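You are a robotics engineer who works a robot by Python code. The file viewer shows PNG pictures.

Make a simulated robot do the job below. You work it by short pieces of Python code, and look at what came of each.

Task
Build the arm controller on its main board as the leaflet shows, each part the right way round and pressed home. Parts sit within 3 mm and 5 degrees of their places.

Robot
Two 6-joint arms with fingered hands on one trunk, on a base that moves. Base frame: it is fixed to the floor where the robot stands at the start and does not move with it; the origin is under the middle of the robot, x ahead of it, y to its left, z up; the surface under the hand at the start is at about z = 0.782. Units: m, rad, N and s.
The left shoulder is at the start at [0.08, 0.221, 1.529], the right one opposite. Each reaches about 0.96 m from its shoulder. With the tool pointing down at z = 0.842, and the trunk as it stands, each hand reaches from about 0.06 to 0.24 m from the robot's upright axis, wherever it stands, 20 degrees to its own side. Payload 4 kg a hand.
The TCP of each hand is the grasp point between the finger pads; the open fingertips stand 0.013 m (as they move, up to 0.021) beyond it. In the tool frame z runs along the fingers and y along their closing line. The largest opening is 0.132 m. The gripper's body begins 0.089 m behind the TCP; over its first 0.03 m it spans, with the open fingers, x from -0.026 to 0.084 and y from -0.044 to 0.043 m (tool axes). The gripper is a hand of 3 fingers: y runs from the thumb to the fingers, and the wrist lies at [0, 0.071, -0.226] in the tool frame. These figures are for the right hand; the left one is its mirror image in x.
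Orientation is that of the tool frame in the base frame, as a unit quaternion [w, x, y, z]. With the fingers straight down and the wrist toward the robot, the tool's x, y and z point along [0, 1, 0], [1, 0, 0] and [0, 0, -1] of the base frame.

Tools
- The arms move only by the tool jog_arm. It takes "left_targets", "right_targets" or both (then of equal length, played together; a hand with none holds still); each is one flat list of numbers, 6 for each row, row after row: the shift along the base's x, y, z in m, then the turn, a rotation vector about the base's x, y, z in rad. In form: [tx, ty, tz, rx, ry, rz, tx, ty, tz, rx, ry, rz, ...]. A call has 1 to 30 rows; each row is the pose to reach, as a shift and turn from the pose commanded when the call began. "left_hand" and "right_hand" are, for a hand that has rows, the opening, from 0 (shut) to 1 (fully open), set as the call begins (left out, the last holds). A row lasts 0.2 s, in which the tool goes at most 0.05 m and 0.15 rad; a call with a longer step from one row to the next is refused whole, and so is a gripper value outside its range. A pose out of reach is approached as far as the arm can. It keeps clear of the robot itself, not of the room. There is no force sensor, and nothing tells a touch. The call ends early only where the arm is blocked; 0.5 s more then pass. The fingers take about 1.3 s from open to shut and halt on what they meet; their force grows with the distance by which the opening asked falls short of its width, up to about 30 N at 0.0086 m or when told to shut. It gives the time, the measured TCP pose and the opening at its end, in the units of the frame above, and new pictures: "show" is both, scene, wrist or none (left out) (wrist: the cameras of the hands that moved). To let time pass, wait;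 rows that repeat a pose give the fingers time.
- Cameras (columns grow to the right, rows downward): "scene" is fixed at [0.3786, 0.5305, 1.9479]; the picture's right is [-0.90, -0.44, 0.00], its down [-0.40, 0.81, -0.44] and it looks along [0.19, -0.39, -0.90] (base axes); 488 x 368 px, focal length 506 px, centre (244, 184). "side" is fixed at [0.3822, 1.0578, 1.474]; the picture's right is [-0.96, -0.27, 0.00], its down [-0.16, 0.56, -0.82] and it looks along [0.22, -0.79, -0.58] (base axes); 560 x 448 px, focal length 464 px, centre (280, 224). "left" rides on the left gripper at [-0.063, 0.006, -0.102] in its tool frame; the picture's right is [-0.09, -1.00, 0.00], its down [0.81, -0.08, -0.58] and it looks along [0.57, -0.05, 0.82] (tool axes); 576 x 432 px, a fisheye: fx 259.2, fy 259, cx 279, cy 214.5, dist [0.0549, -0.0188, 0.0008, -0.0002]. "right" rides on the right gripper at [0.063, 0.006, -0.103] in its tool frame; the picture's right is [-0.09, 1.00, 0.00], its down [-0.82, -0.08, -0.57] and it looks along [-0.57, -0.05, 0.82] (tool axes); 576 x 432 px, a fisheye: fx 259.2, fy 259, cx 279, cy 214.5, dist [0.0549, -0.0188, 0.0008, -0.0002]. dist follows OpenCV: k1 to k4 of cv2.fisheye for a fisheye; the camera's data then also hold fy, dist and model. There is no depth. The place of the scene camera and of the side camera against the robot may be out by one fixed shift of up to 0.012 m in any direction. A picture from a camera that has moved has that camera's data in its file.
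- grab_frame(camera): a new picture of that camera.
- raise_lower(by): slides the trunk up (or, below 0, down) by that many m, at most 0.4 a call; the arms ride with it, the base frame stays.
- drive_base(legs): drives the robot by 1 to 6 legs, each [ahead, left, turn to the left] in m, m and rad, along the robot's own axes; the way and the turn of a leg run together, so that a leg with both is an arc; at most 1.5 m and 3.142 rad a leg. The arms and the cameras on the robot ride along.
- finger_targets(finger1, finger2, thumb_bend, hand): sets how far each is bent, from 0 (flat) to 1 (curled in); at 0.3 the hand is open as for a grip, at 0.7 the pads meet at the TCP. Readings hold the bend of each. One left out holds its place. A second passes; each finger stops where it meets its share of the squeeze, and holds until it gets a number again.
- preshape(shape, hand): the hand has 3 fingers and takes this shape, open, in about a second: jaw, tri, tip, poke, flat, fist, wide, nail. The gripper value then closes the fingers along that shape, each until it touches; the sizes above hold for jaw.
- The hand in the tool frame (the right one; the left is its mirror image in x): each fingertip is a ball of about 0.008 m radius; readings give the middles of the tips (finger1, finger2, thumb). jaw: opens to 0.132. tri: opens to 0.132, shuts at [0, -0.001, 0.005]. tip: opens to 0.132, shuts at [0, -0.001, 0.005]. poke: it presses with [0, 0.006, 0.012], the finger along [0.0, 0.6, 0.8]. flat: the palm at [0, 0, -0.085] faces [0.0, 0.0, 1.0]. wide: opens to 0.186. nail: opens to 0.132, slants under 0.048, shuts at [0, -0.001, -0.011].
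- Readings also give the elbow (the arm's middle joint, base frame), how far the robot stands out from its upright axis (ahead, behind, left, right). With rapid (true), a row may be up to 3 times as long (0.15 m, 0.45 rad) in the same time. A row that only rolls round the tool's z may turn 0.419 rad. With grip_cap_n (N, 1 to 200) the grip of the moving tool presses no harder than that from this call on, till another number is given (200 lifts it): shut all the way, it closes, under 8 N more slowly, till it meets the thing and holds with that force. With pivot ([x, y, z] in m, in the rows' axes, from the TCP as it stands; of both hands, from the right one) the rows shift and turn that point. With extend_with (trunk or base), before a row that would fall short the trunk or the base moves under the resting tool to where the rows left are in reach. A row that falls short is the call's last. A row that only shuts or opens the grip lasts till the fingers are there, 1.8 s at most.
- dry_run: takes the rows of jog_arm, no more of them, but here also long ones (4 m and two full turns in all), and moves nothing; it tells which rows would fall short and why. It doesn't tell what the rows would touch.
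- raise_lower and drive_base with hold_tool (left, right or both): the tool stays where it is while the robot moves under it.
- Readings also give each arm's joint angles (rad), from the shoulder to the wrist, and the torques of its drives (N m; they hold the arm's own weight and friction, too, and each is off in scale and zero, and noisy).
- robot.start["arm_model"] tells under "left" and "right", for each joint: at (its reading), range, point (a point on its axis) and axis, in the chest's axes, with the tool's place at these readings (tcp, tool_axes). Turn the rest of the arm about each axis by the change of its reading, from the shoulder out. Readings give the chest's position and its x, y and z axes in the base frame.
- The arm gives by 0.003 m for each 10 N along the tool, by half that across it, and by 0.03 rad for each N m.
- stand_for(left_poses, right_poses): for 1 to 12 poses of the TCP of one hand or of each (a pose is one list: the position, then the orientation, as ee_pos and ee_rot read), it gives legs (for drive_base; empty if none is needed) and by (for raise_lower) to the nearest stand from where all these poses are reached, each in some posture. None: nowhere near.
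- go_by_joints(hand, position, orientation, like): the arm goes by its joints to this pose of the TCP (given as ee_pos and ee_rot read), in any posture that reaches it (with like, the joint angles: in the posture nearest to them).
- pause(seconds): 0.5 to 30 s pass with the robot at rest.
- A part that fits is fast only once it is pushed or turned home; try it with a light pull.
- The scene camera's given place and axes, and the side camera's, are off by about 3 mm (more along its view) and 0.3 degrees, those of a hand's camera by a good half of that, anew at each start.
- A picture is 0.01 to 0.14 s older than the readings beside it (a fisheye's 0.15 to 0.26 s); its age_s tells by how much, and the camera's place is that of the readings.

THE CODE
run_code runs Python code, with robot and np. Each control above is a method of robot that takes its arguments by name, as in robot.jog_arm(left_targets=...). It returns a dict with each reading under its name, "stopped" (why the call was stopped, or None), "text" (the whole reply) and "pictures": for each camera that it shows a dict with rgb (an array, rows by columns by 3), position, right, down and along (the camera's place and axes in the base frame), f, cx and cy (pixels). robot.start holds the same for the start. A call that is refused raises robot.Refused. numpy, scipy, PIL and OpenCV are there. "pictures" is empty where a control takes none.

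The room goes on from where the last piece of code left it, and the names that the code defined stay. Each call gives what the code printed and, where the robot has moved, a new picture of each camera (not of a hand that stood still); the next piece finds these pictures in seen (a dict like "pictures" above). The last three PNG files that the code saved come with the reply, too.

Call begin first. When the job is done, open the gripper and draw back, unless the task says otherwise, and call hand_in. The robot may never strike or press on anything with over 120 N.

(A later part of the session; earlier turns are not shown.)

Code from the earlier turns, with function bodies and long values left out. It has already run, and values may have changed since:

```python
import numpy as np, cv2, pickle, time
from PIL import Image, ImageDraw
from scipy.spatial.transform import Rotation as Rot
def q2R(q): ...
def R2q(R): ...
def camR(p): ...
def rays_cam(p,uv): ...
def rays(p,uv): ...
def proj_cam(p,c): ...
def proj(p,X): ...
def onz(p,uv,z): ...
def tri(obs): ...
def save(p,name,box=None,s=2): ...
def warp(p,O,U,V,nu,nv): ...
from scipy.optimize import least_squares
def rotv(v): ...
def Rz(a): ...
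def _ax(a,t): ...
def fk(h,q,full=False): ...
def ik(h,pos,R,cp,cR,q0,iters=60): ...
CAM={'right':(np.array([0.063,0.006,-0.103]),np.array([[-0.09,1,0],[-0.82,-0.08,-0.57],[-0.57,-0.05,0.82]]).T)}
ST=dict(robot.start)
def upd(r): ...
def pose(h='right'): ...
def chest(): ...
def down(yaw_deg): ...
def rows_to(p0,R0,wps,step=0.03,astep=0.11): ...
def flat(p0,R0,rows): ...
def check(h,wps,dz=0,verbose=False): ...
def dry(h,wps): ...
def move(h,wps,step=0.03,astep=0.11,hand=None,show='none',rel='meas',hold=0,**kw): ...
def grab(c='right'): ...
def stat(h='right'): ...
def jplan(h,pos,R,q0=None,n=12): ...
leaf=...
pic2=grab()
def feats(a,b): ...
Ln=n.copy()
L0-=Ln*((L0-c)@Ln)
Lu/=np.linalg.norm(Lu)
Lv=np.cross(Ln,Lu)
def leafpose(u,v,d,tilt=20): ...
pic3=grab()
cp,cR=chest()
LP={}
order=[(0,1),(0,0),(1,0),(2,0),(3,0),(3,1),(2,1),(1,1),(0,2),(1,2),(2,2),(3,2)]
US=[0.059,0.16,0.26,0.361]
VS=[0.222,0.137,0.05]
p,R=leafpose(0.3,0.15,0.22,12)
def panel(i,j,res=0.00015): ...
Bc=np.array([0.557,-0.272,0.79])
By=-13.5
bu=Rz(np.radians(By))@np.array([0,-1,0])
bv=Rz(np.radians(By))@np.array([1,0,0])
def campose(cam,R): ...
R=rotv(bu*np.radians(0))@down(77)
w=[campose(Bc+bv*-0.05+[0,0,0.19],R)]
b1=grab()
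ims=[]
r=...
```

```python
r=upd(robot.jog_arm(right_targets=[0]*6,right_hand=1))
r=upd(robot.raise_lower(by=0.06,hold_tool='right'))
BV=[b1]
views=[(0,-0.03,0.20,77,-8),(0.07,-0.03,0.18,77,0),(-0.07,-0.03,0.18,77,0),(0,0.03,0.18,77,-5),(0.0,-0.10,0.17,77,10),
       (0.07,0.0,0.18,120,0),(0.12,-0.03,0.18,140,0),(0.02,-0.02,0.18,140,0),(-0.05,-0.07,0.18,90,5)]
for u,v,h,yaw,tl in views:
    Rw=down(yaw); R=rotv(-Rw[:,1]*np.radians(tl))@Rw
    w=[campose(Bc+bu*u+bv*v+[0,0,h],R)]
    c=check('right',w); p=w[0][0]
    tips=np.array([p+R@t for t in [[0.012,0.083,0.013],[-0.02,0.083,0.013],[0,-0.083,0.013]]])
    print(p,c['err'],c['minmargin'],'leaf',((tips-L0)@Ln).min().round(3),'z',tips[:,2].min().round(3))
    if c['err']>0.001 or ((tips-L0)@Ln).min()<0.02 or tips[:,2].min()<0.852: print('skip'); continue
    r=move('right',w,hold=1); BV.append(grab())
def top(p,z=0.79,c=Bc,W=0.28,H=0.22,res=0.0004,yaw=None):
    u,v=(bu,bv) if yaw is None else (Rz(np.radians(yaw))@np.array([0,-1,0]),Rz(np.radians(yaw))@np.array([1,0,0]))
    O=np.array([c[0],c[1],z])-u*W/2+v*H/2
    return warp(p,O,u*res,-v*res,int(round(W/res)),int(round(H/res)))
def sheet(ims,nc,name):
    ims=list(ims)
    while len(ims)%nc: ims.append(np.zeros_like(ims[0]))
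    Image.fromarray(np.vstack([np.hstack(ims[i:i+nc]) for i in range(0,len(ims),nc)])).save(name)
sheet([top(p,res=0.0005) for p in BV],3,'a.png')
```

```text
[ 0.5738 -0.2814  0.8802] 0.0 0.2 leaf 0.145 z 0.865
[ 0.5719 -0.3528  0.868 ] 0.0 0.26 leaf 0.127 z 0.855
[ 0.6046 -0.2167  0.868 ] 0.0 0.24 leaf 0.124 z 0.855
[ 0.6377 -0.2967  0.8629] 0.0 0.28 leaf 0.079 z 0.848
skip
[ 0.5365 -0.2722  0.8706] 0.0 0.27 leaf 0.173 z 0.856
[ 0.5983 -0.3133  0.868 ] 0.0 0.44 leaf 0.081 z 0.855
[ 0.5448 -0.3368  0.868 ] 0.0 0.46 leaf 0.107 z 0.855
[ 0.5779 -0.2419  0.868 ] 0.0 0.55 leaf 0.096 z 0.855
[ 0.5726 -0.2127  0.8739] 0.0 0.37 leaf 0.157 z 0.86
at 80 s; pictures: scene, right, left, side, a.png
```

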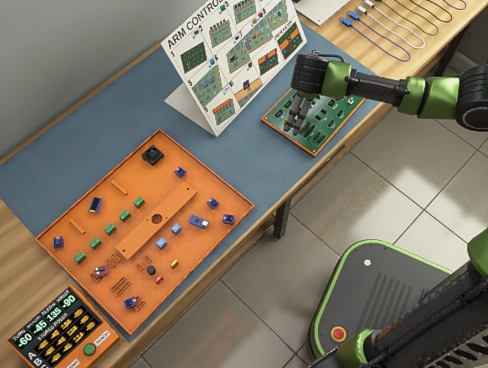

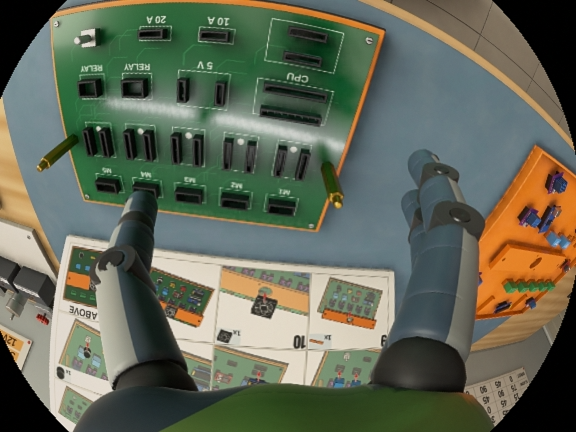

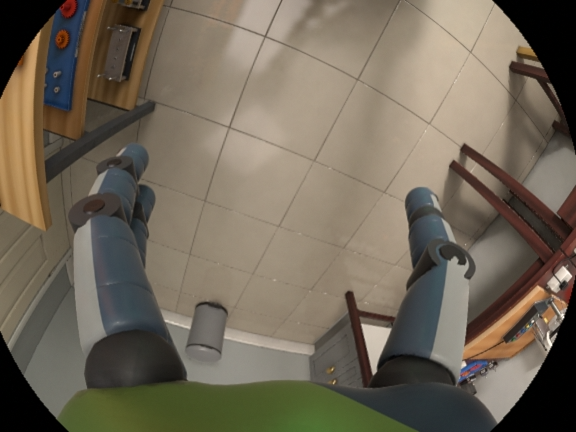

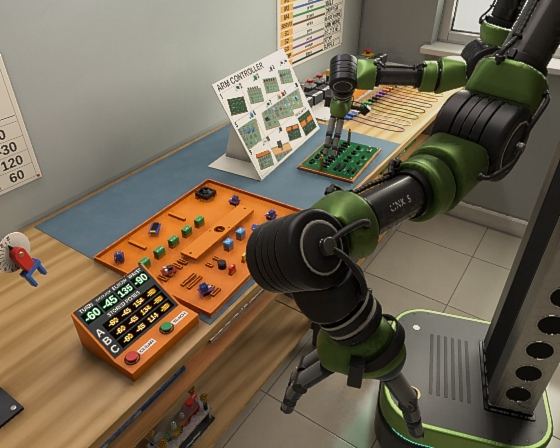

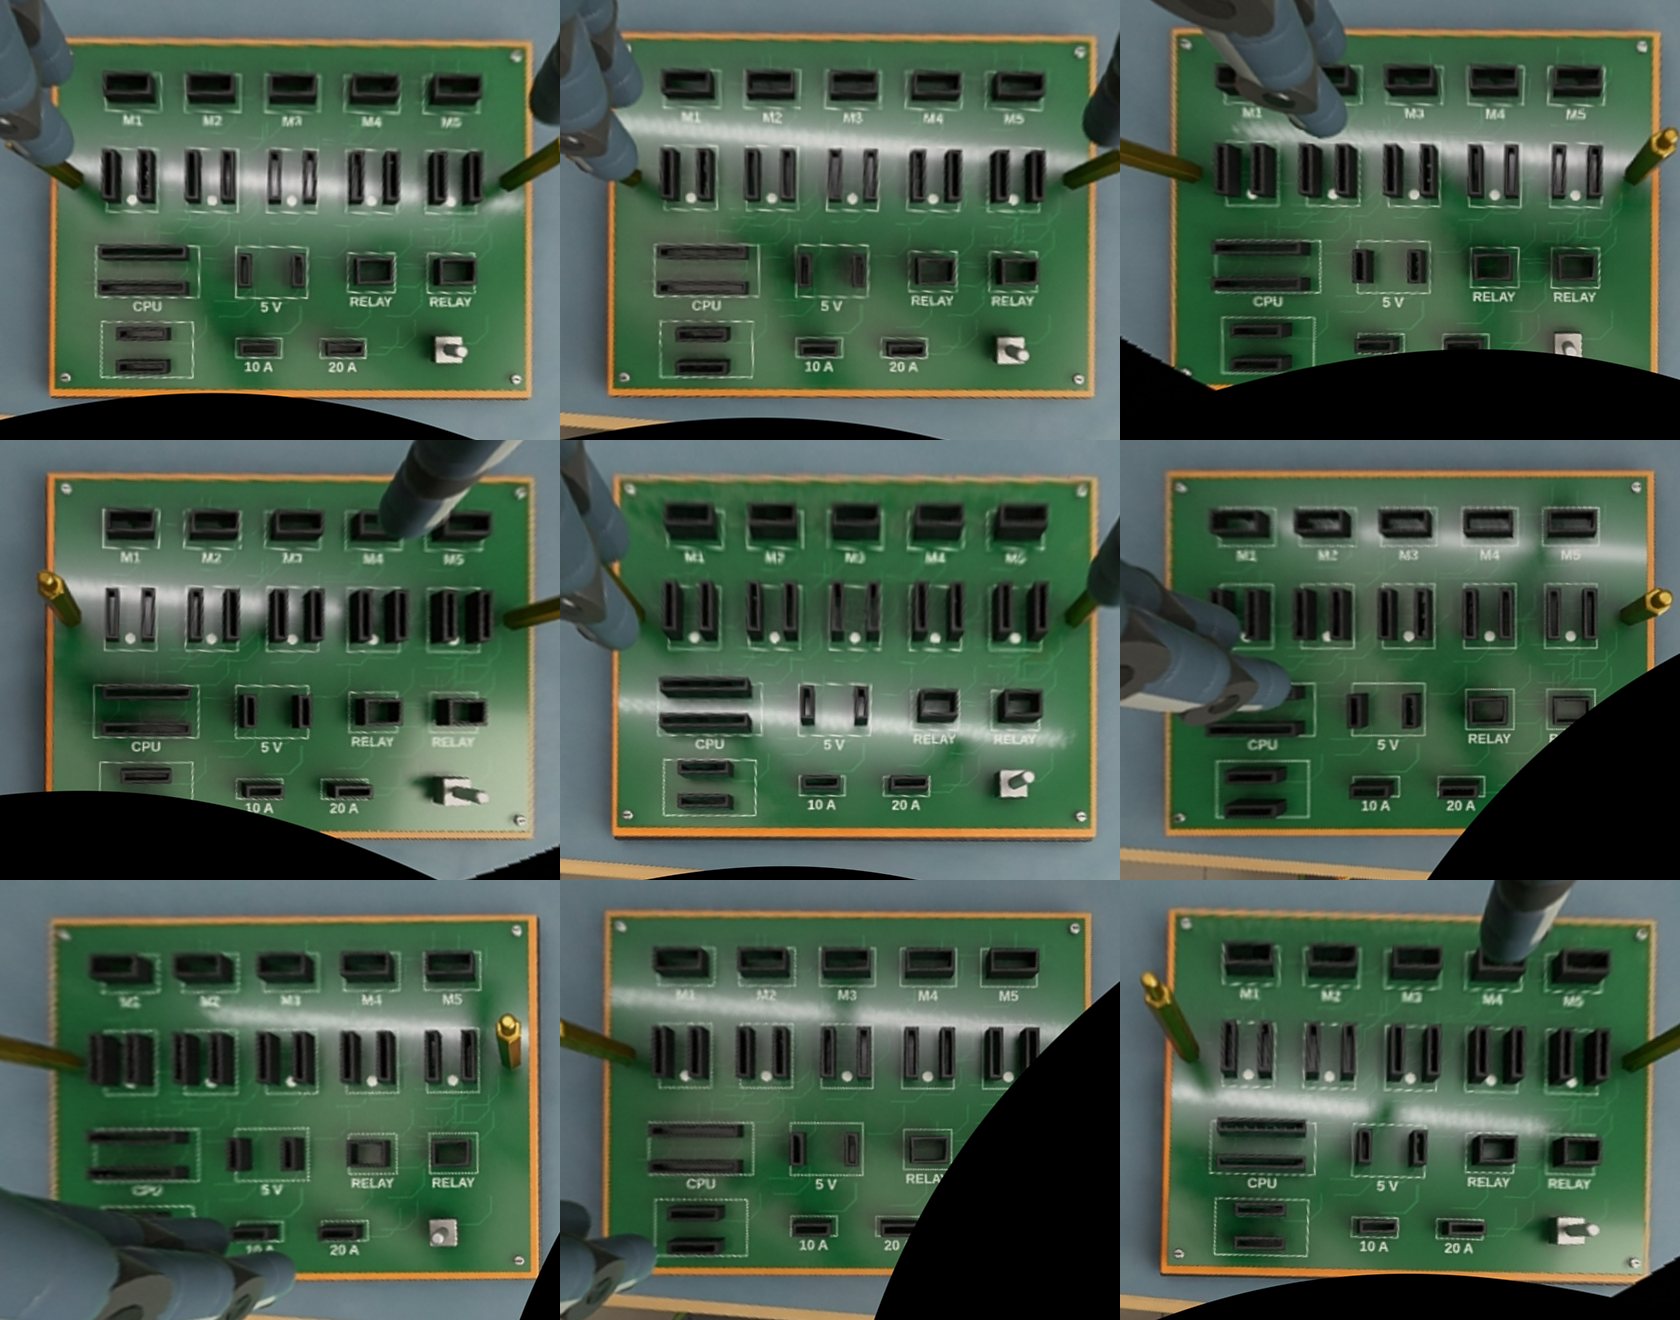

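```python
pickle.dump(BV,open('BV.pkl','wb'))
def gridimg(im,x0,y0,res,step=10,name=None,col=(255,255,0)):
    # x0,y0: coordinates (mm) of top-left pixel; res mm/px; y up
    I=Image.fromarray(im).convert('RGB'); d=ImageDraw.Draw(I); H,W=im.shape[:2]
    xs=np.arange(np.ceil(x0/step)*step,x0+W*res,step); ys=np.arange(np.floor(y0/step)*step,y0-H*res,-step)
    for x in xs:
        d.text(((x-x0)/res-6,1),'%g'%x,fill=col)
        for y in ys:
            px,py=(x-x0)/res,(y0-y)/res; d.line([px-2,py,px+2,py],fill=col); d.line([px,py-2,px,py+2],fill=col)
    for y in ys: d.text((1,(y0-y)/res-5),'%g'%y,fill=col)
    if name: I.save(name)
    return np.array(I)
Bc=Bc+bu*0.0065+bv*0.001
gridimg(top(BV[1],W=0.26,H=0.2,res=0.00016),-130,100,0.16,10,'a.png');
```

```text
at 80 s; pictures: a.png
```

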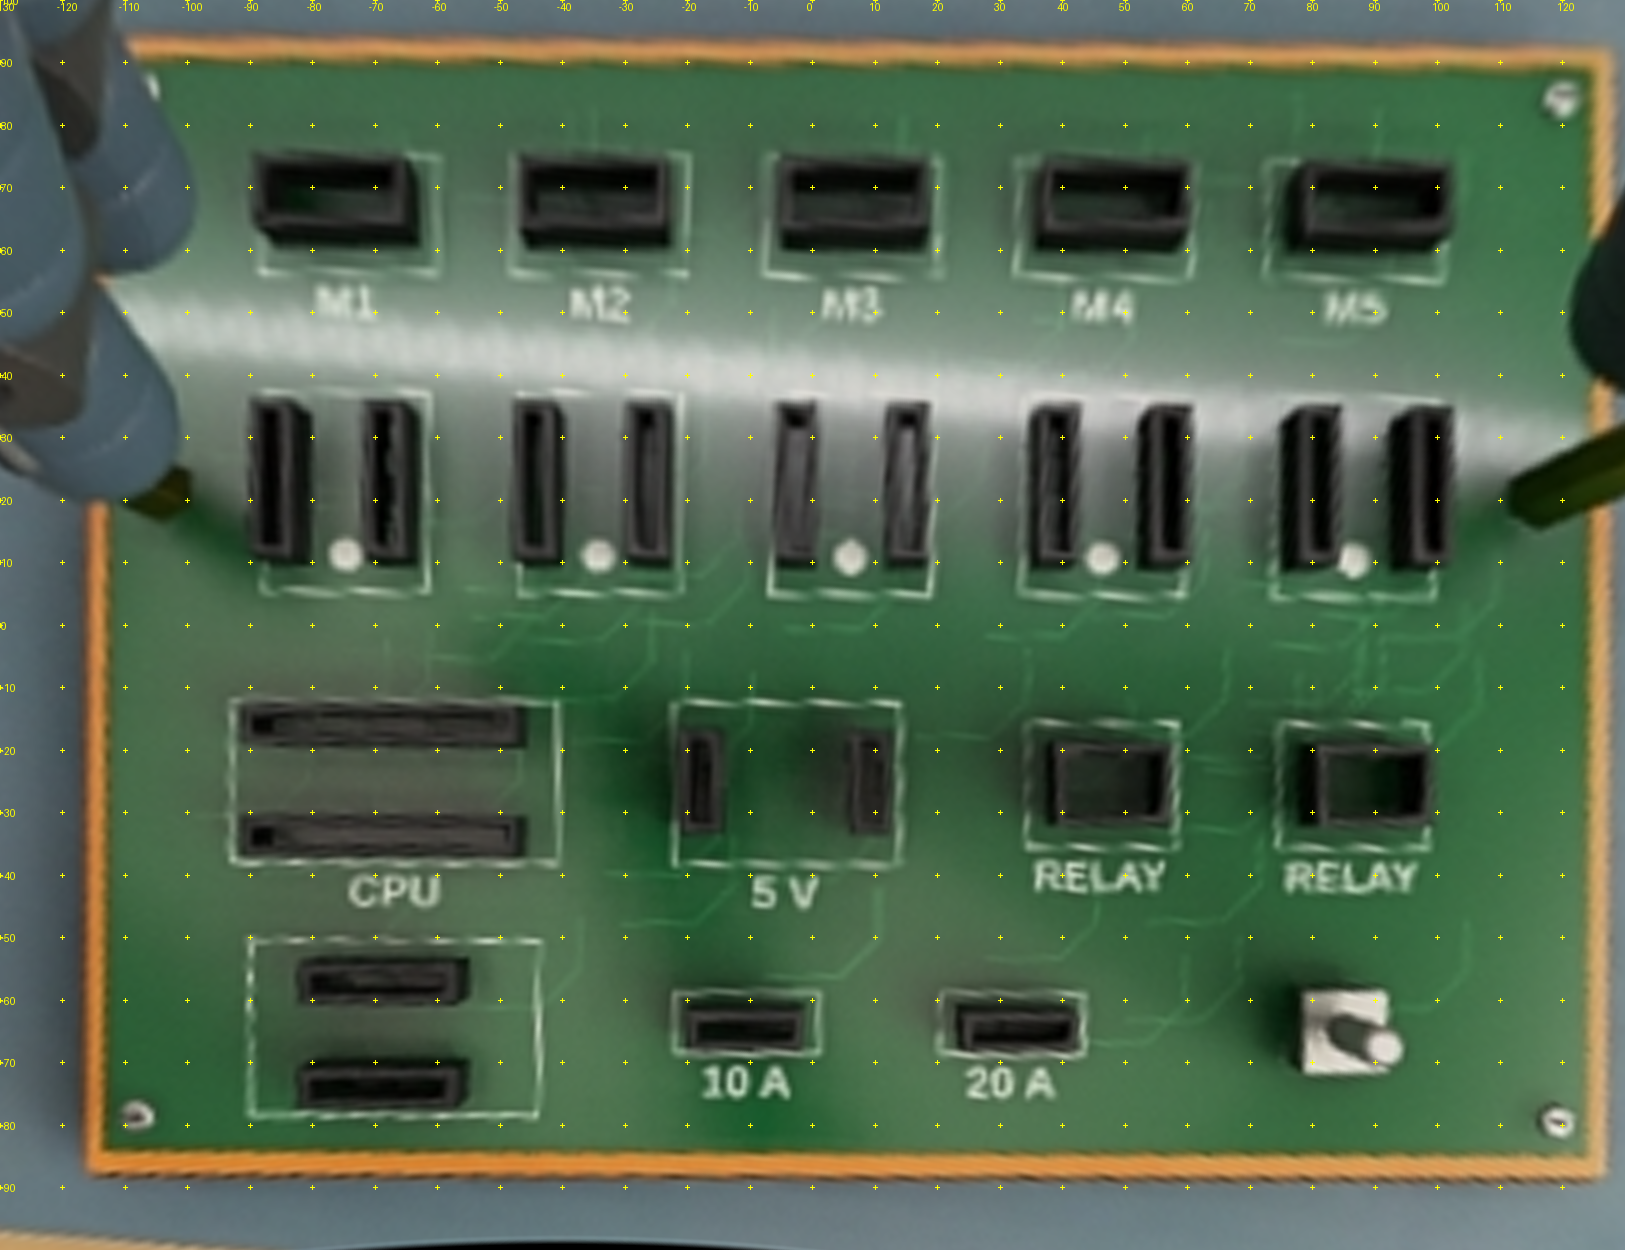

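```python
lib5 = r'''
def reframe(p,O,Rf,sc=1000.):
    c=dict(p); c['position']=Rf.T@(p['position']-O)*sc
    U_,_,V_=np.linalg.svd(Rf.T@camR(p)); M=U_@V_; c['right'],c['down'],c['along']=M.T; return c
def perturb(c,x):
    d=dict(c); d['position']=c['position']+x[:3]; M=rotv(x[3:6]*1e-3)@camR(c); d['right'],d['down'],d['along']=M.T; return d
def white(rgb):
    g=rgb[...,0].astype(np.float32)*0.6+rgb[...,2]*0.2+rgb[...,1]*0.2
    gs=cv2.GaussianBlur(g,(0,0),0.6)
    return (g-cv2.morphologyEx(gs,cv2.MORPH_OPEN,cv2.getStructuringElement(cv2.MORPH_ELLIPSE,(15,15)))).astype(np.float32)
def samp(c,img,X):
    uv=proj(c,X).astype(np.float32); return cv2.remap(img,uv[...,0],uv[...,1],cv2.INTER_CUBIC)
def gridX(u0,u1,v0,v1,z,res):
    a,b=np.meshgrid(np.arange(u0,u1+res/2,res),np.arange(v1,v0-res/2,-res)); return np.stack([a,b,np.full_like(a,z)],-1)
def peak(m):
    iy,ix=np.unravel_index(np.argmax(m),m.shape)
    if ix in(0,m.shape[1]-1) or iy in(0,m.shape[0]-1): return ix,iy,-1
    dx=0.5*(m[iy,ix-1]-m[iy,ix+1])/(m[iy,ix-1]-2*m[iy,ix]+m[iy,ix+1]-1e-9); dy=0.5*(m[iy-1,ix]-m[iy+1,ix])/(m[iy-1,ix]-2*m[iy,ix]+m[iy+1,ix]-1e-9)
    return ix+dx,iy+dy,m[iy,ix]
RES=0.25
def track(c,F,srch,thr=0.7):
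    if 'wh' not in c: c['wh']=white(c['rgb'])
    out=[]
    for i,f in enumerate(F):
        u,v,z=f['X']; uv=proj(c,f['X'])
        if not(6<uv[0]<570 and 6<uv[1]<400) or np.hypot(uv[0]-279,uv[1]-214.5)>290: continue
        im=samp(c,c['wh'],gridX(u-f['hu']-srch,u+f['hu']+srch,v-f['hv']-srch,v+f['hv']+srch,z,RES))
        m=cv2.matchTemplate(cv2.GaussianBlur(im,(0,0),1.0),f['T'],cv2.TM_CCOEFF_NORMED); ix,iy,s=peak(m)
        if s>thr: out.append((i,proj(c,[u+ix*RES-srch,v-iy*RES+srch,z]),s))
    return out
def pnp(c,X,uv,prior=(3.,8.),fs=0.4,c0=None):
    c0=c0 or c
    d0=np.r_[c['position']-c0['position'],Rot.from_matrix(camR(c)@camR(c0).T).as_rotvec()*1e3]
    w=np.array([prior[0]]*3+[prior[1]]*3)
    r=least_squares(lambda x:np.r_[(proj(perturb(c,x),X)-uv).ravel(),0.25*(x+d0)/w],np.zeros(6),loss='cauchy',f_scale=fs)
    c2=perturb(c,r.x); return c2,np.linalg.norm(proj(c2,X)-uv,axis=1)
def register(c,F,srchs=(5,1.5,1.0),prior=(3.,8.)):
    c0=c
    for k,s in enumerate(srchs):
        o=track(c,F,s)
        if len(o)<3: c['nfeat']=0; c['rms']=9; return c
        X=np.array([F[i]['X'] for i,_,_ in o]); uv=np.array([a for _,a,_ in o])
        c,e=pnp(c,X,uv,prior,2.0 if k==0 else 0.4,c0)
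    c['obs']=[a for a,b in zip(o,e) if b<1.2]; c['nfeat']=len(c['obs']); c['rms']=float(np.sqrt(np.mean(e[e<1.2]**2)))
    return c
'''
open('lib5.py','w').write(lib5); exec(lib5)
BO=Bc+bu*0.0059+bv*0.0025; BY=By-0.3
def Bframe(yaw): return np.array([Rz(np.radians(yaw))@[0,-1,0],Rz(np.radians(yaw))@[1,0,0],[0,0,1]]).T
BR=Bframe(BY)
C=[reframe(p,BO,BR) for p in BV]
F=[]
def addF(u,v,hu,hv,z=0): F.append(dict(X=np.array([u,v,z],float),hu=hu,hv=hv))
for u in (-80,-40,0,40,80): addF(u,48.6,6,3.5); addF(u,8.2,3.5,4)
addF(-72.5,-45.5,8.5,3.5); addF(-10,-45.3,6.5,3.5); addF(40,-42.5,12,3.5); addF(80,-42.5,12,3.5); addF(-16,-75.8,8,3.5); addF(26,-75.8,8,3.5)
for u in(-113.5,113.5):
    for v in(-81.5,81.5): addF(u,v,3.5,3.5,1.0)
def mkT(F,cs):
    for i,f in enumerate(F):
        u,v,z=f['X']; ims=[]
        for c in cs:
            if 'wh' not in c: c['wh']=white(c['rgb'])
            if 'obs' in c and i not in [a[0] for a in c['obs']]: continue
            im=samp(c,c['wh'],gridX(u-f['hu'],u+f['hu'],v-f['hv'],v+f['hv'],z,RES)); ims.append(im/(im.std()+1e-6))
        if ims: f['T']=cv2.GaussianBlur(np.median(ims,0).astype(np.float32),(0,0),1.0)
mkT(F,[C[1]])
C=[register(c,F) for c in C]
print([(c['nfeat'],round(c['rms'],2)) for c in C])
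f=F[17]; c=C[4]; f['T']=cv2.GaussianBlur(samp(c,c['wh'],gridX(f['X'][0]-3.5,f['X'][0]+3.5,f['X'][1]-3.5,f['X'][1]+3.5,1,RES)),(0,0),1.0)
C=[register(c,F) for c in C]
def BA(C,F):
    n=len(C); X0=np.array([f['X'] for f in F])
    def res(x):
        dX=x[6*n:].reshape(-1,3); X=X0+dX; r=[]
        for k,c in enumerate(C):
            r.append((proj(perturb(c,x[6*k:6*k+6]),X[[a[0] for a in c['obs']]])-np.array([a[1] for a in c['obs']])).ravel())
        r.append((dX[:,:2]*0.02).ravel()); r.append(dX[:16,2]*10); r.append(dX[16:,2]*0.02)
        r.append((X[1:10:2,0]-np.array([-80,-40,0,40,80]))*1); r.append((X[1:10:2,1]-8.2)*1)
        return np.concatenate(r)
    r=least_squares(res,np.zeros(6*n+X0.size),loss='soft_l1',f_scale=0.3)
    for k in range(n): C[k]=perturb(C[k],r.x[6*k:6*k+6])
    for f,d in zip(F,r.x[6*n:].reshape(-1,3)): f['X']=f['X']+d
for it in range(3):
    BA(C,F); mkT(F,C); C=[register(c,F,(1.5,1.0),(50,100)) for c in C]
    print([(c['nfeat'],round(c['rms'],2)) for c in C])
print(np.array([f['X'] for f in F]).round(2))
# board pose in base from each view
def boardpose(c,p):
    U_,_,V_=np.linalg.svd(camR(p)); Rb=U_@V_@camR(c).T; return p['position']-Rb@c['position']/1000,Rb
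for c,p in zip(C,BV):
    o,Rb=boardpose(c,p); print(o,np.degrees(Rot.from_matrix(Rb@BR.T).as_rotvec()))
```

```text
[(18, 0.36), (20, 0.04), (10, 0.28), (15, 0.33), (14, 0.24), (11, 0.14), (12, 0.34), (11, 0.5), (15, 0.24)]
[(19, 0.44), (19, 0.25), (10, 0.29), (15, 0.31), (14, 0.22), (12, 0.19), (12, 0.22), (11, 0.44), (16, 0.28)]
[(18, 0.28), (19, 0.24), (10, 0.23), (15, 0.18), (14, 0.21), (12, 0.14), (12, 0.26), (10, 0.39), (16, 0.22)]
[(18, 0.26), (19, 0.24), (10, 0.24), (15, 0.17), (14, 0.18), (12, 0.15), (12, 0.38), (11, 0.45), (15, 0.14)]
[[ -79.95   48.05   -0.  ]
 [ -79.99    8.2     0.  ]
 [ -40.1    48.24   -0.  ]
 [ -40.13    8.24    0.  ]
 [  -0.06   48.39   -0.  ]
 [   0.09    8.19   -0.  ]
 [  39.87   48.65   -0.  ]
 [  40.16    8.09    0.01]
 [  79.97   48.84    0.  ]
 [  79.87    8.28    0.  ]
 [ -72.08  -46.04    0.  ]
 [  -9.72  -45.59   -0.  ]
 [  40.35  -42.43   -0.  ]
 [  80.38  -42.17    0.  ]
 [ -15.56  -76.07   -0.  ]
 [  26.44  -75.84   -0.  ]
 [-113.58  -82.25    0.61]
 [-114.59   81.24    0.68]
 [ 108.82  -79.13    9.53]
 [ 114.16   82.38    0.11]]
[ 0.5574 -0.2845  0.7876] [ 0.3587  0.3399 -0.2392]
[ 0.5576 -0.2848  0.7898] [ 0.267  -0.0204 -0.2779]
[ 0.5593 -0.286   0.7901] [ 0.0394 -0.2705 -0.2962]
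[ 0.5572 -0.2845  0.7905] [ 0.2719  0.2111 -0.2804]
[ 0.5583 -0.2862  0.789 ] [ 0.1178  0.3885 -0.1749]
[ 0.5592 -0.2836  0.7912] [-0.2131  0.4009  0.1565]
[ 0.5562 -0.2843  0.7904] [-0.2699  0.137   0.411 ]
[ 0.5593 -0.2824  0.7905] [-0.0984  0.2214 -0.1522]
[ 0.5577 -0.2833  0.7907] [ 0.2339  0.1206 -1.1851]
at 80 s; pictures: none, as the robot has not moved
```

```python
F[18]['X']=np.array([113.9,-81.5,0.7]); 
for k in (16,17,19): F[k]['X'][2]=0.7
mkT([F[18]],[{k:v for k,v in C[i].items() if k!='obs'} for i in (0,1,4)])
def regB(p,**k):
    return register(reframe(p,BO,BR),F,**k)
for i in range(3):
    p=grab(); c=regB(p); o,Rb=boardpose(c,p); print(p['tcp'][0],c['nfeat'],round(c['rms'],2),c['position'],o,np.degrees(Rot.from_matrix(Rb@BR.T).as_rotvec()),ST['clock'])
    upd(robot.pause(seconds=1))
print(BV[-1]['tcp'][0],C[-1]['position'])
sheet([np.clip(samp(c,c['rgb'],gridX(-125,125,-95,95,0,0.3)),0,255) for c in (C[0],C[4],C[7],C[6])],2,'a.png')
```

```text
[ 0.5704 -0.2129  0.8737] 15 0.14 [-60.5213 -77.0757 179.2365] [ 0.5577 -0.2833  0.7907] [ 0.235   0.085  -1.1766] 80.1
[ 0.5705 -0.213   0.8737] 16 0.22 [-62.26   -77.1363 179.6176] [ 0.5589 -0.2844  0.7904] [ 0.1878  0.0794 -0.1737] 81.1
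[ 0.5704 -0.213   0.8737] 16 0.2 [-62.339  -77.1521 179.5337] [ 0.5589 -0.2843  0.7905] [ 0.2189  0.061  -0.1705] 82.1
[ 0.5704 -0.2129  0.8737] [-60.4678 -77.1878 179.1679]
at 83 s; pictures: scene, side, a.png
```

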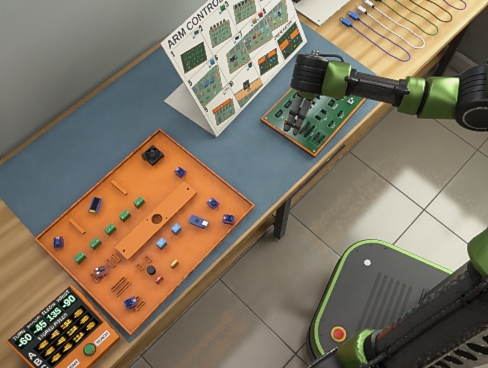

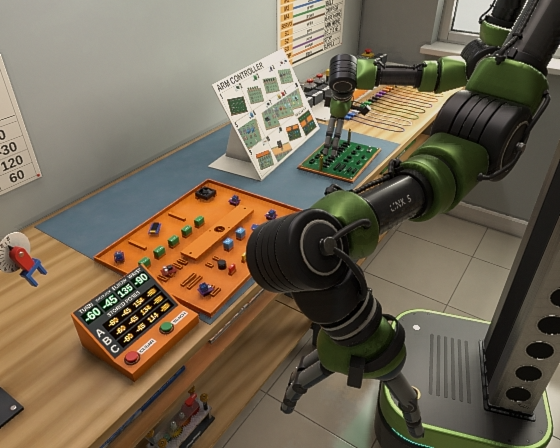

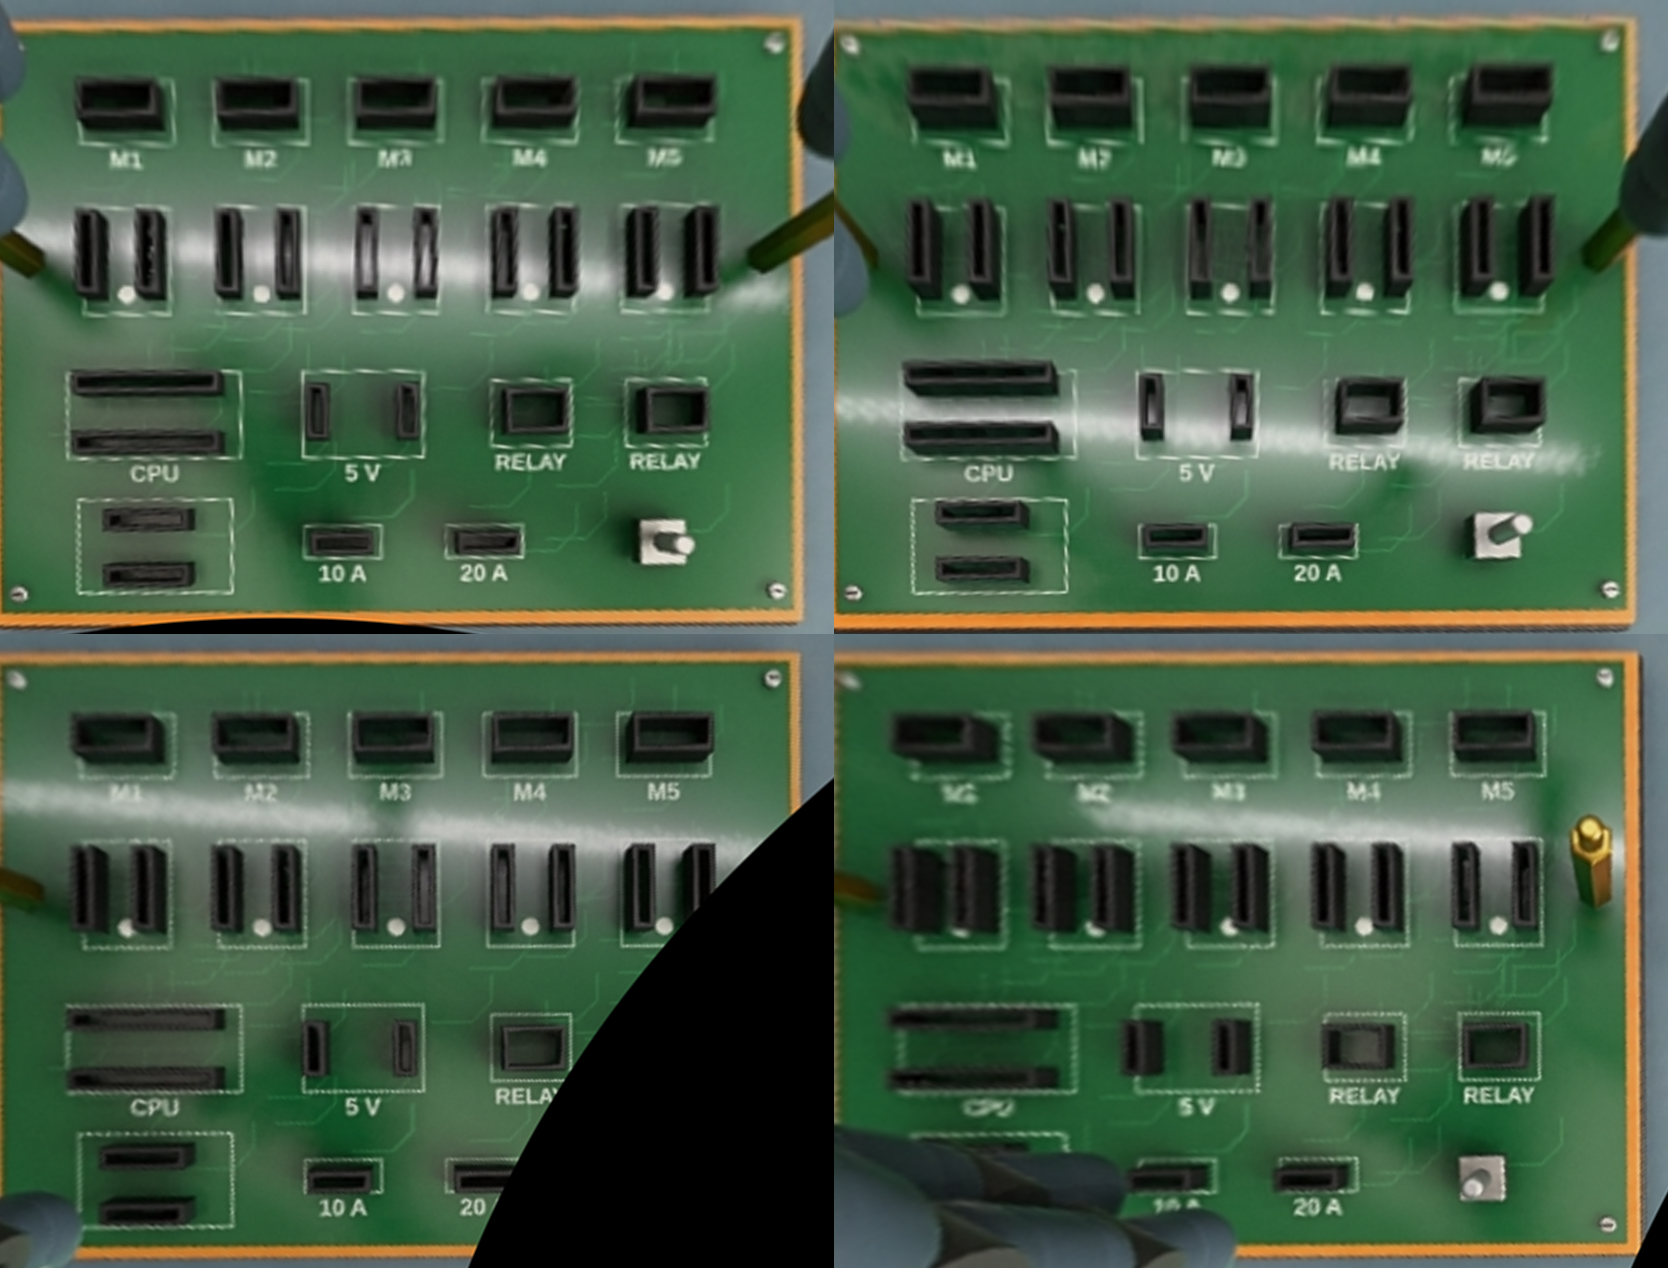

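```python
def look(c='left',wait=0.5):
    upd(robot.pause(seconds=wait)); return grab(c)
def go(h,pos,R,q0=None,n=12,force=False,zmin=0.86,**k):
    w,qb,e,m=jplan(h,pos,R,q0,n); P_=np.array([a for a,b in w])
    print('plan q',qb,'err %.4f margin %.2f'%(e,m),'min',P_.min(0),'max',P_.max(0))
    t=dry(h,w)
    if e>0.002 or P_[:,2].min()<zmin or ('every row is in reach' not in t and not force): print('NOT MOVED',t); return None
    return move(h,w,**k)
move('right',[((0.55,-0.25,0.93),down(95)),((0.47,-0.40,0.93),down(100))]); stat()
w,qb,e,m=jplan('left',(0.50,0.45,0.95),down(-90),[0.5,0.3,0,1.4,0.7,-1.5,1.4]); print(qb,e,m)
for a,b in w: print(a,b[:,2])
print(dry('left',w))
```

```text
right [ 0.4715 -0.3999  0.9299] yaw 99.8 z [ 0.0036  0.0043 -1.    ] w 0.1312 q [ 0.358 -0.166  0.     1.927 -0.592 -1.395 -2.098] chest [0.0802, 0.0031, 1.5064] t 85.5
[ 0.4576  0.1467  0.      1.7137 -0.6152 -1.5179  3.002 ] 0.3686276041063484 0.0
[0.4039 0.74   0.9774] [ 0.0137  0.2575 -0.9662]
[0.4208 0.7568 0.9878] [-0.0028  0.491  -0.8712]
[0.432  0.766  1.0049] [-0.0511  0.6781 -0.7332]
[0.4375 0.7659 1.0253] [-0.1318  0.8061 -0.5769]
[0.4378 0.7559 1.0451] [-0.2405  0.8706 -0.4293]
[0.4342 0.7367 1.0609] [-0.3678  0.8748 -0.3155]
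[0.4286 0.7096 1.07  ] [-0.4992  0.8283 -0.2546]
[0.4237 0.6767 1.0708] [-0.6162  0.7445 -0.2571]
[0.4221 0.64   1.0634] [-0.6993  0.638  -0.3226]
[0.4265 0.6016 1.0494] [-0.7304  0.5223 -0.4401]
[0.4384 0.5631 1.0315] [-0.6968  0.4082 -0.5899]
[0.5  0.45 0.95] [ 0.  0. -1.]
left hand would fall short: row 10, 12 (row 10: joint 5 at its end (1 is at the shoulder); short by 0.033 m and 4.73 rad; another posture of the arm reaches the last pose; with extend_with the robot looks for a place from which the rows are in reach)
left fingertips at the last pose, as now bent (base frame): [[0.488, 0.375, 0.946], [0.512, 0.375, 0.947], [0.5, 0.524, 0.948]]
at 85 s; pictures: scene, right, side
```

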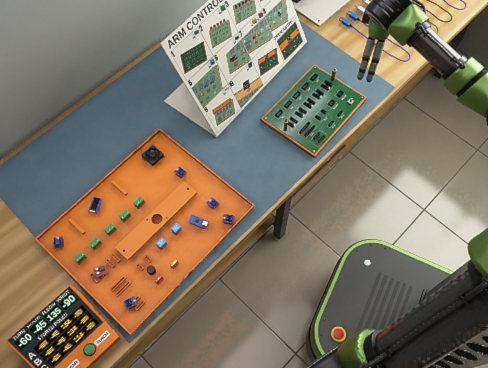

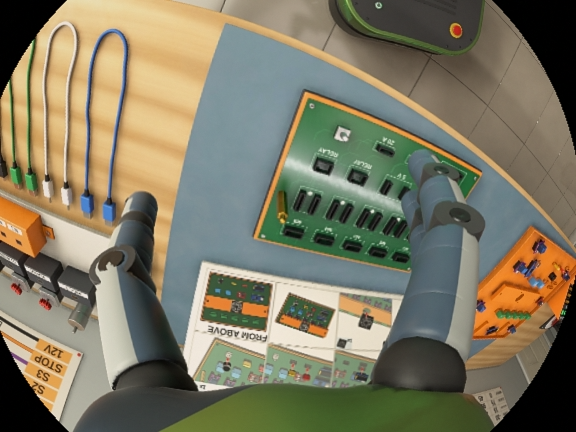

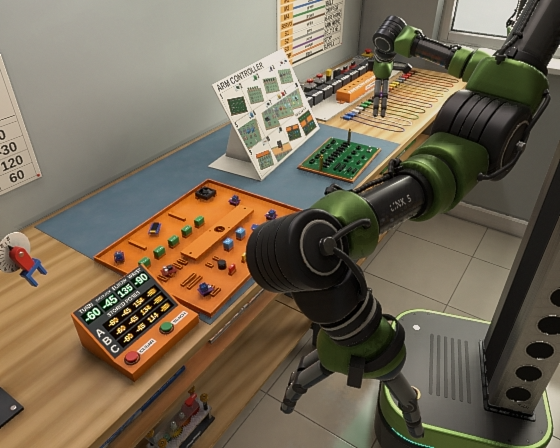

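```python
r=go('left',(0.48,0.42,0.97),down(-90)); stat('left')
n_t=np.array([0.952,-0.305,0]); t_t=np.array([0.305,0.952,0])
def base_leg(a,b,hd=-17.8):
    x,y,h=ST['robot x, y, heading']; d=a*n_t+b*t_t-np.array([x,y,0]); dh=np.radians(hd)-h
    d=Rz(-(h+dh/2))@d
    return [float(d[0]),float(d[1]),float(dh)]
print(base_leg(0.12,0.08))
if r is not None:
    r=upd(robot.drive_base(legs=[base_leg(0.12,0.08)])); print(r['stopped'],r['robot x, y, heading']); stat('left'); stat('right')
```

```text
plan q [ 0.3749 -0.0733  0.      1.945  -0.6413 -1.574  -2.048 ] err 0.0000 margin 0.43 min [0.4048 0.42   0.9508] max [0.4882 0.6955 0.97  ]
left [0.4805 0.4184 0.9717] yaw -89.8 z [-0.004  0.002 -1.   ] w 0.1319 q [ 0.374 -0.08   0.     1.96  -0.644 -1.58  -2.051] chest [0.0804, 0.0008, 1.5064] t 90.9
[0.0537700444054377, 0.04783648737770423, -0.30466860685499064]
None [0.1373, 0.0355, -0.3]
left [0.6458 0.3204 0.9718] yaw -107.0 z [-0.0014  0.0043 -1.    ] w 0.1319 q [ 0.377 -0.08   0.     1.96  -0.644 -1.58  -2.053] chest [0.1393, 0.0382, 1.5064] t 93.1
right [ 0.3961 -0.4599  0.9308] yaw 82.5 z [ 0.0081  0.0015 -1.    ] w 0.1312 q [ 0.354 -0.168  0.     1.927 -0.595 -1.393 -2.096] chest [0.1393, 0.0382, 1.5064] t 93.1
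at 93 s; pictures: scene, right, left, side
```

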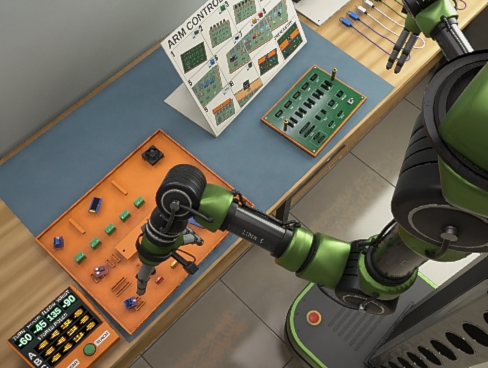

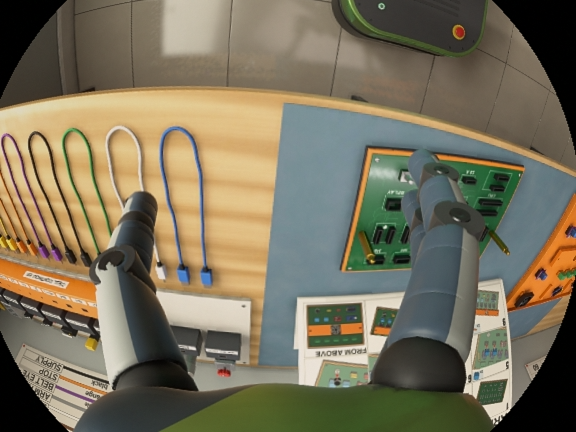

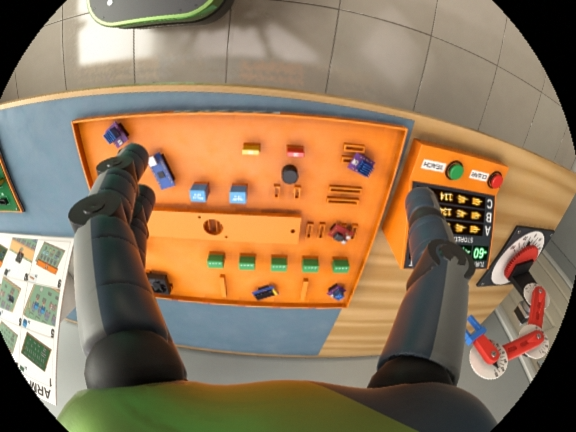

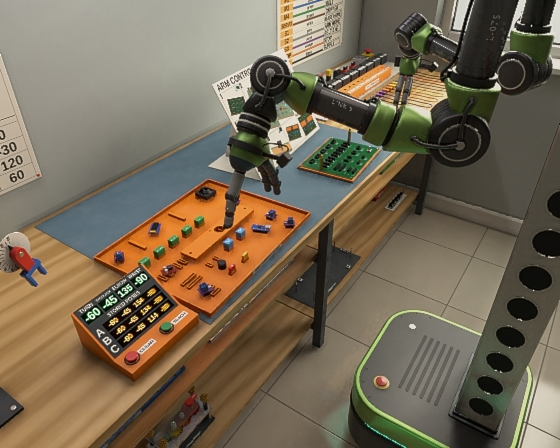

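```python
TO=np.array([0.795,0.218,0.785]); TY=-15.5; TR=Bframe(TY)
t0=look('left')
gridimg(top(t0,0.785,TO,0.48,0.40,0.0004,TY),-240,200,0.4,20,'a.png',(0,0,0))
def campose(h,cam,R): return np.array(cam)-R@CAM[h][0],R
cp,cR=chest()
for dz in (0,-0.05,-0.1,-0.15):
  print(dz)
  for v in (0.06,-0.04,-0.14):
    s=''
    for u in (-0.12,0,0.12):
        p,R=campose('left',TO+TR@[u,v,0.17],down(TY-90)); q,e,m=ik('left',p,R,cp+[0,0,dz],cR,ST['left_joint angles'])
        s+=' | %s e%.3f m%.2f'%(p.round(3),e,m)
    print(s)
```

```text
0
 | [0.946 0.307 0.853] e0.063 m0.40 | [0.914 0.191 0.853] e0.041 m0.40 | [0.882 0.075 0.853] e0.039 m0.40
 | [0.85  0.333 0.853] e0.000 m0.64 | [0.818 0.218 0.853] e0.000 m0.68 | [0.786 0.102 0.853] e0.000 m0.53
 | [0.754 0.36  0.853] e0.000 m0.78 | [0.722 0.244 0.853] e0.000 m0.59 | [0.69  0.129 0.853] e0.000 m0.41
-0.05
 | [0.946 0.307 0.853] e0.035 m0.40 | [0.914 0.191 0.853] e0.013 m0.36 | [0.882 0.075 0.853] e0.010 m0.44
 | [0.85  0.333 0.853] e0.000 m0.73 | [0.818 0.218 0.853] e0.000 m0.55 | [0.786 0.102 0.853] e0.000 m0.40
 | [0.754 0.36  0.853] e0.000 m0.66 | [0.722 0.244 0.853] e0.000 m0.48 | [0.69  0.129 0.853] e0.000 m0.30
-0.1
 | [0.946 0.307 0.853] e0.008 m0.38 | [0.914 0.191 0.853] e0.000 m0.56 | [0.882 0.075 0.853] e0.000 m0.51
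 | [0.85  0.333 0.853] e0.000 m0.61 | [0.818 0.218 0.853] e0.000 m0.43 | [0.786 0.102 0.853] e0.000 m0.28
 | [0.754 0.36  0.853] e0.000 m0.54 | [0.722 0.244 0.853] e0.000 m0.37 | [0.69  0.129 0.853] e0.000 m0.19
-0.15
 | [0.946 0.307 0.853] e0.000 m0.56 | [0.914 0.191 0.853] e0.000 m0.49 | [0.882 0.075 0.853] e0.000 m0.36
 | [0.85  0.333 0.853] e0.000 m0.49 | [0.818 0.218 0.853] e0.000 m0.32 | [0.786 0.102 0.853] e0.000 m0.18
 | [0.754 0.36  0.853] e0.000 m0.43 | [0.722 0.244 0.853] e0.000 m0.26 | [0.69  0.129 0.853] e0.000 m0.08
at 94 s; pictures: scene, side, a.png
```

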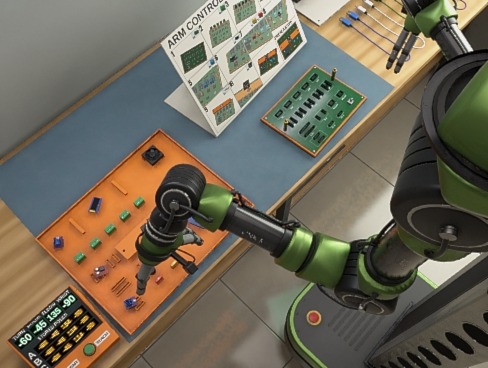

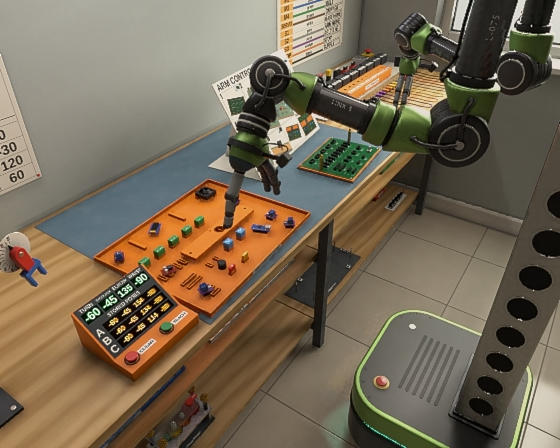

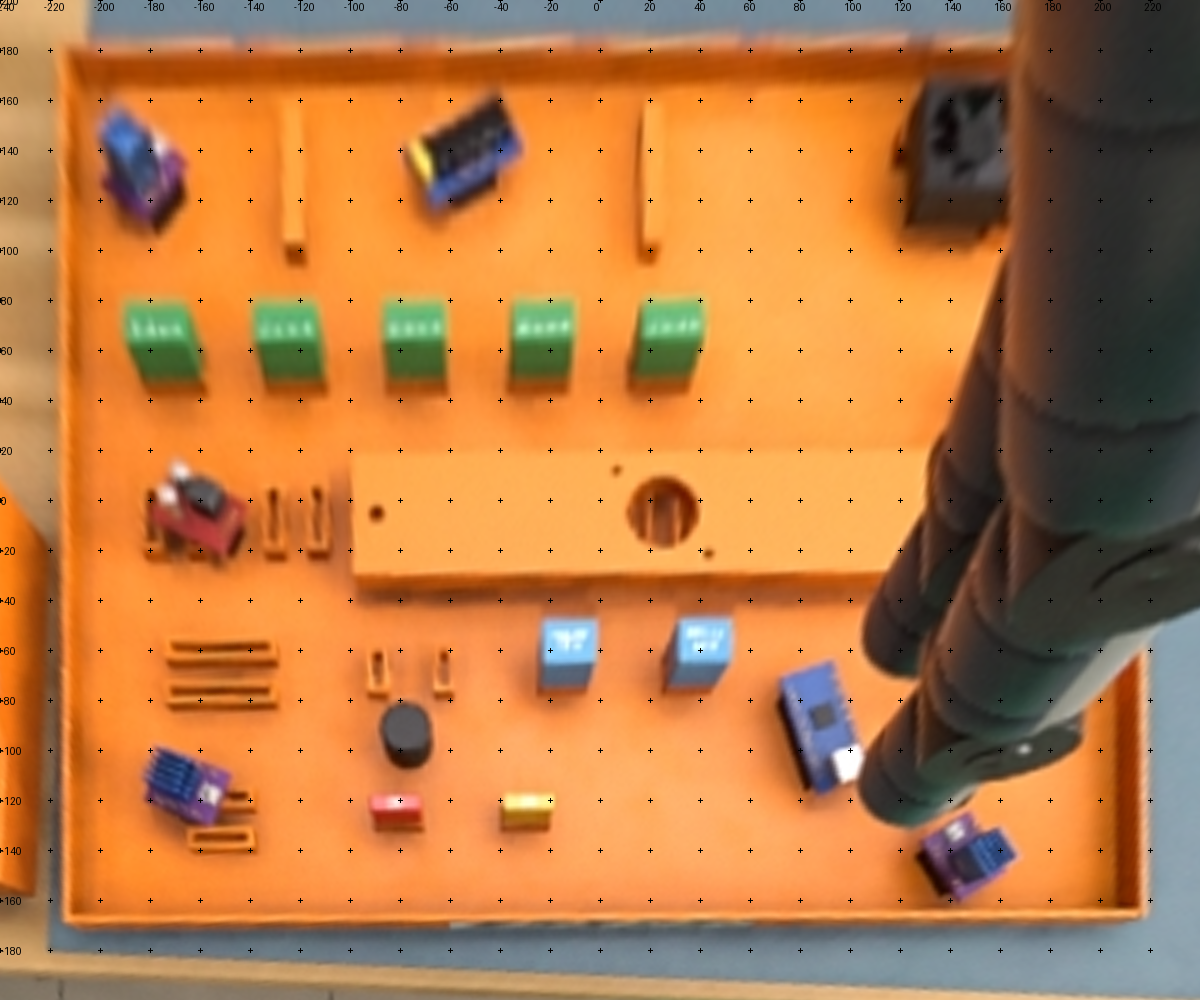

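```python
r=upd(robot.raise_lower(by=-0.08,hold_tool='both')); print(r['stopped']); stat('left'); stat('right')
TV=[]
for u,v in [(-0.11,-0.15),(0,-0.15),(0.12,-0.15),(0.12,-0.05),(0,-0.05),(-0.12,-0.05),(-0.13,0.035),(-0.01,0.05),(0.11,0.05)]:
    w=[campose('left',TO+TR@[u,v,0.17],down(TY-90))]; c=check('left',w)
    if c['err']>0.001: print('skip',u,v,c); continue
    r=move('left',w)
    if r['stopped']: break
    TV.append(look('left'))
pickle.dump(TV,open('TV.pkl','wb'))
for k,nm in enumerate('abc'):
    sheet([cv2.resize(np.rot90(p['rgb'],2)[100:,110:470],None,fx=2.2,fy=2.2,interpolation=cv2.INTER_CUBIC) for p in TV[3*k:3*k+3]],2,nm+'.png')
```

```text
None
left [0.6465 0.3206 0.9737] yaw -107.0 z [ 0.0006  0.004  -1.    ] w 0.1319 q [ 0.377 -0.012  0.     2.133 -0.658 -1.77  -2.199] chest [0.1388, 0.0378, 1.4286] t 95.3
right [ 0.395  -0.4594  0.9316] yaw 82.8 z [ 0.0061  0.0016 -1.    ] w 0.1312 q [ 0.354 -0.126  0.     2.126 -0.585 -1.59  -2.229] chest [0.1388, 0.0378, 1.4286] t 95.3
at 116 s; pictures: scene, left, side, a.png, b.png, c.png
```

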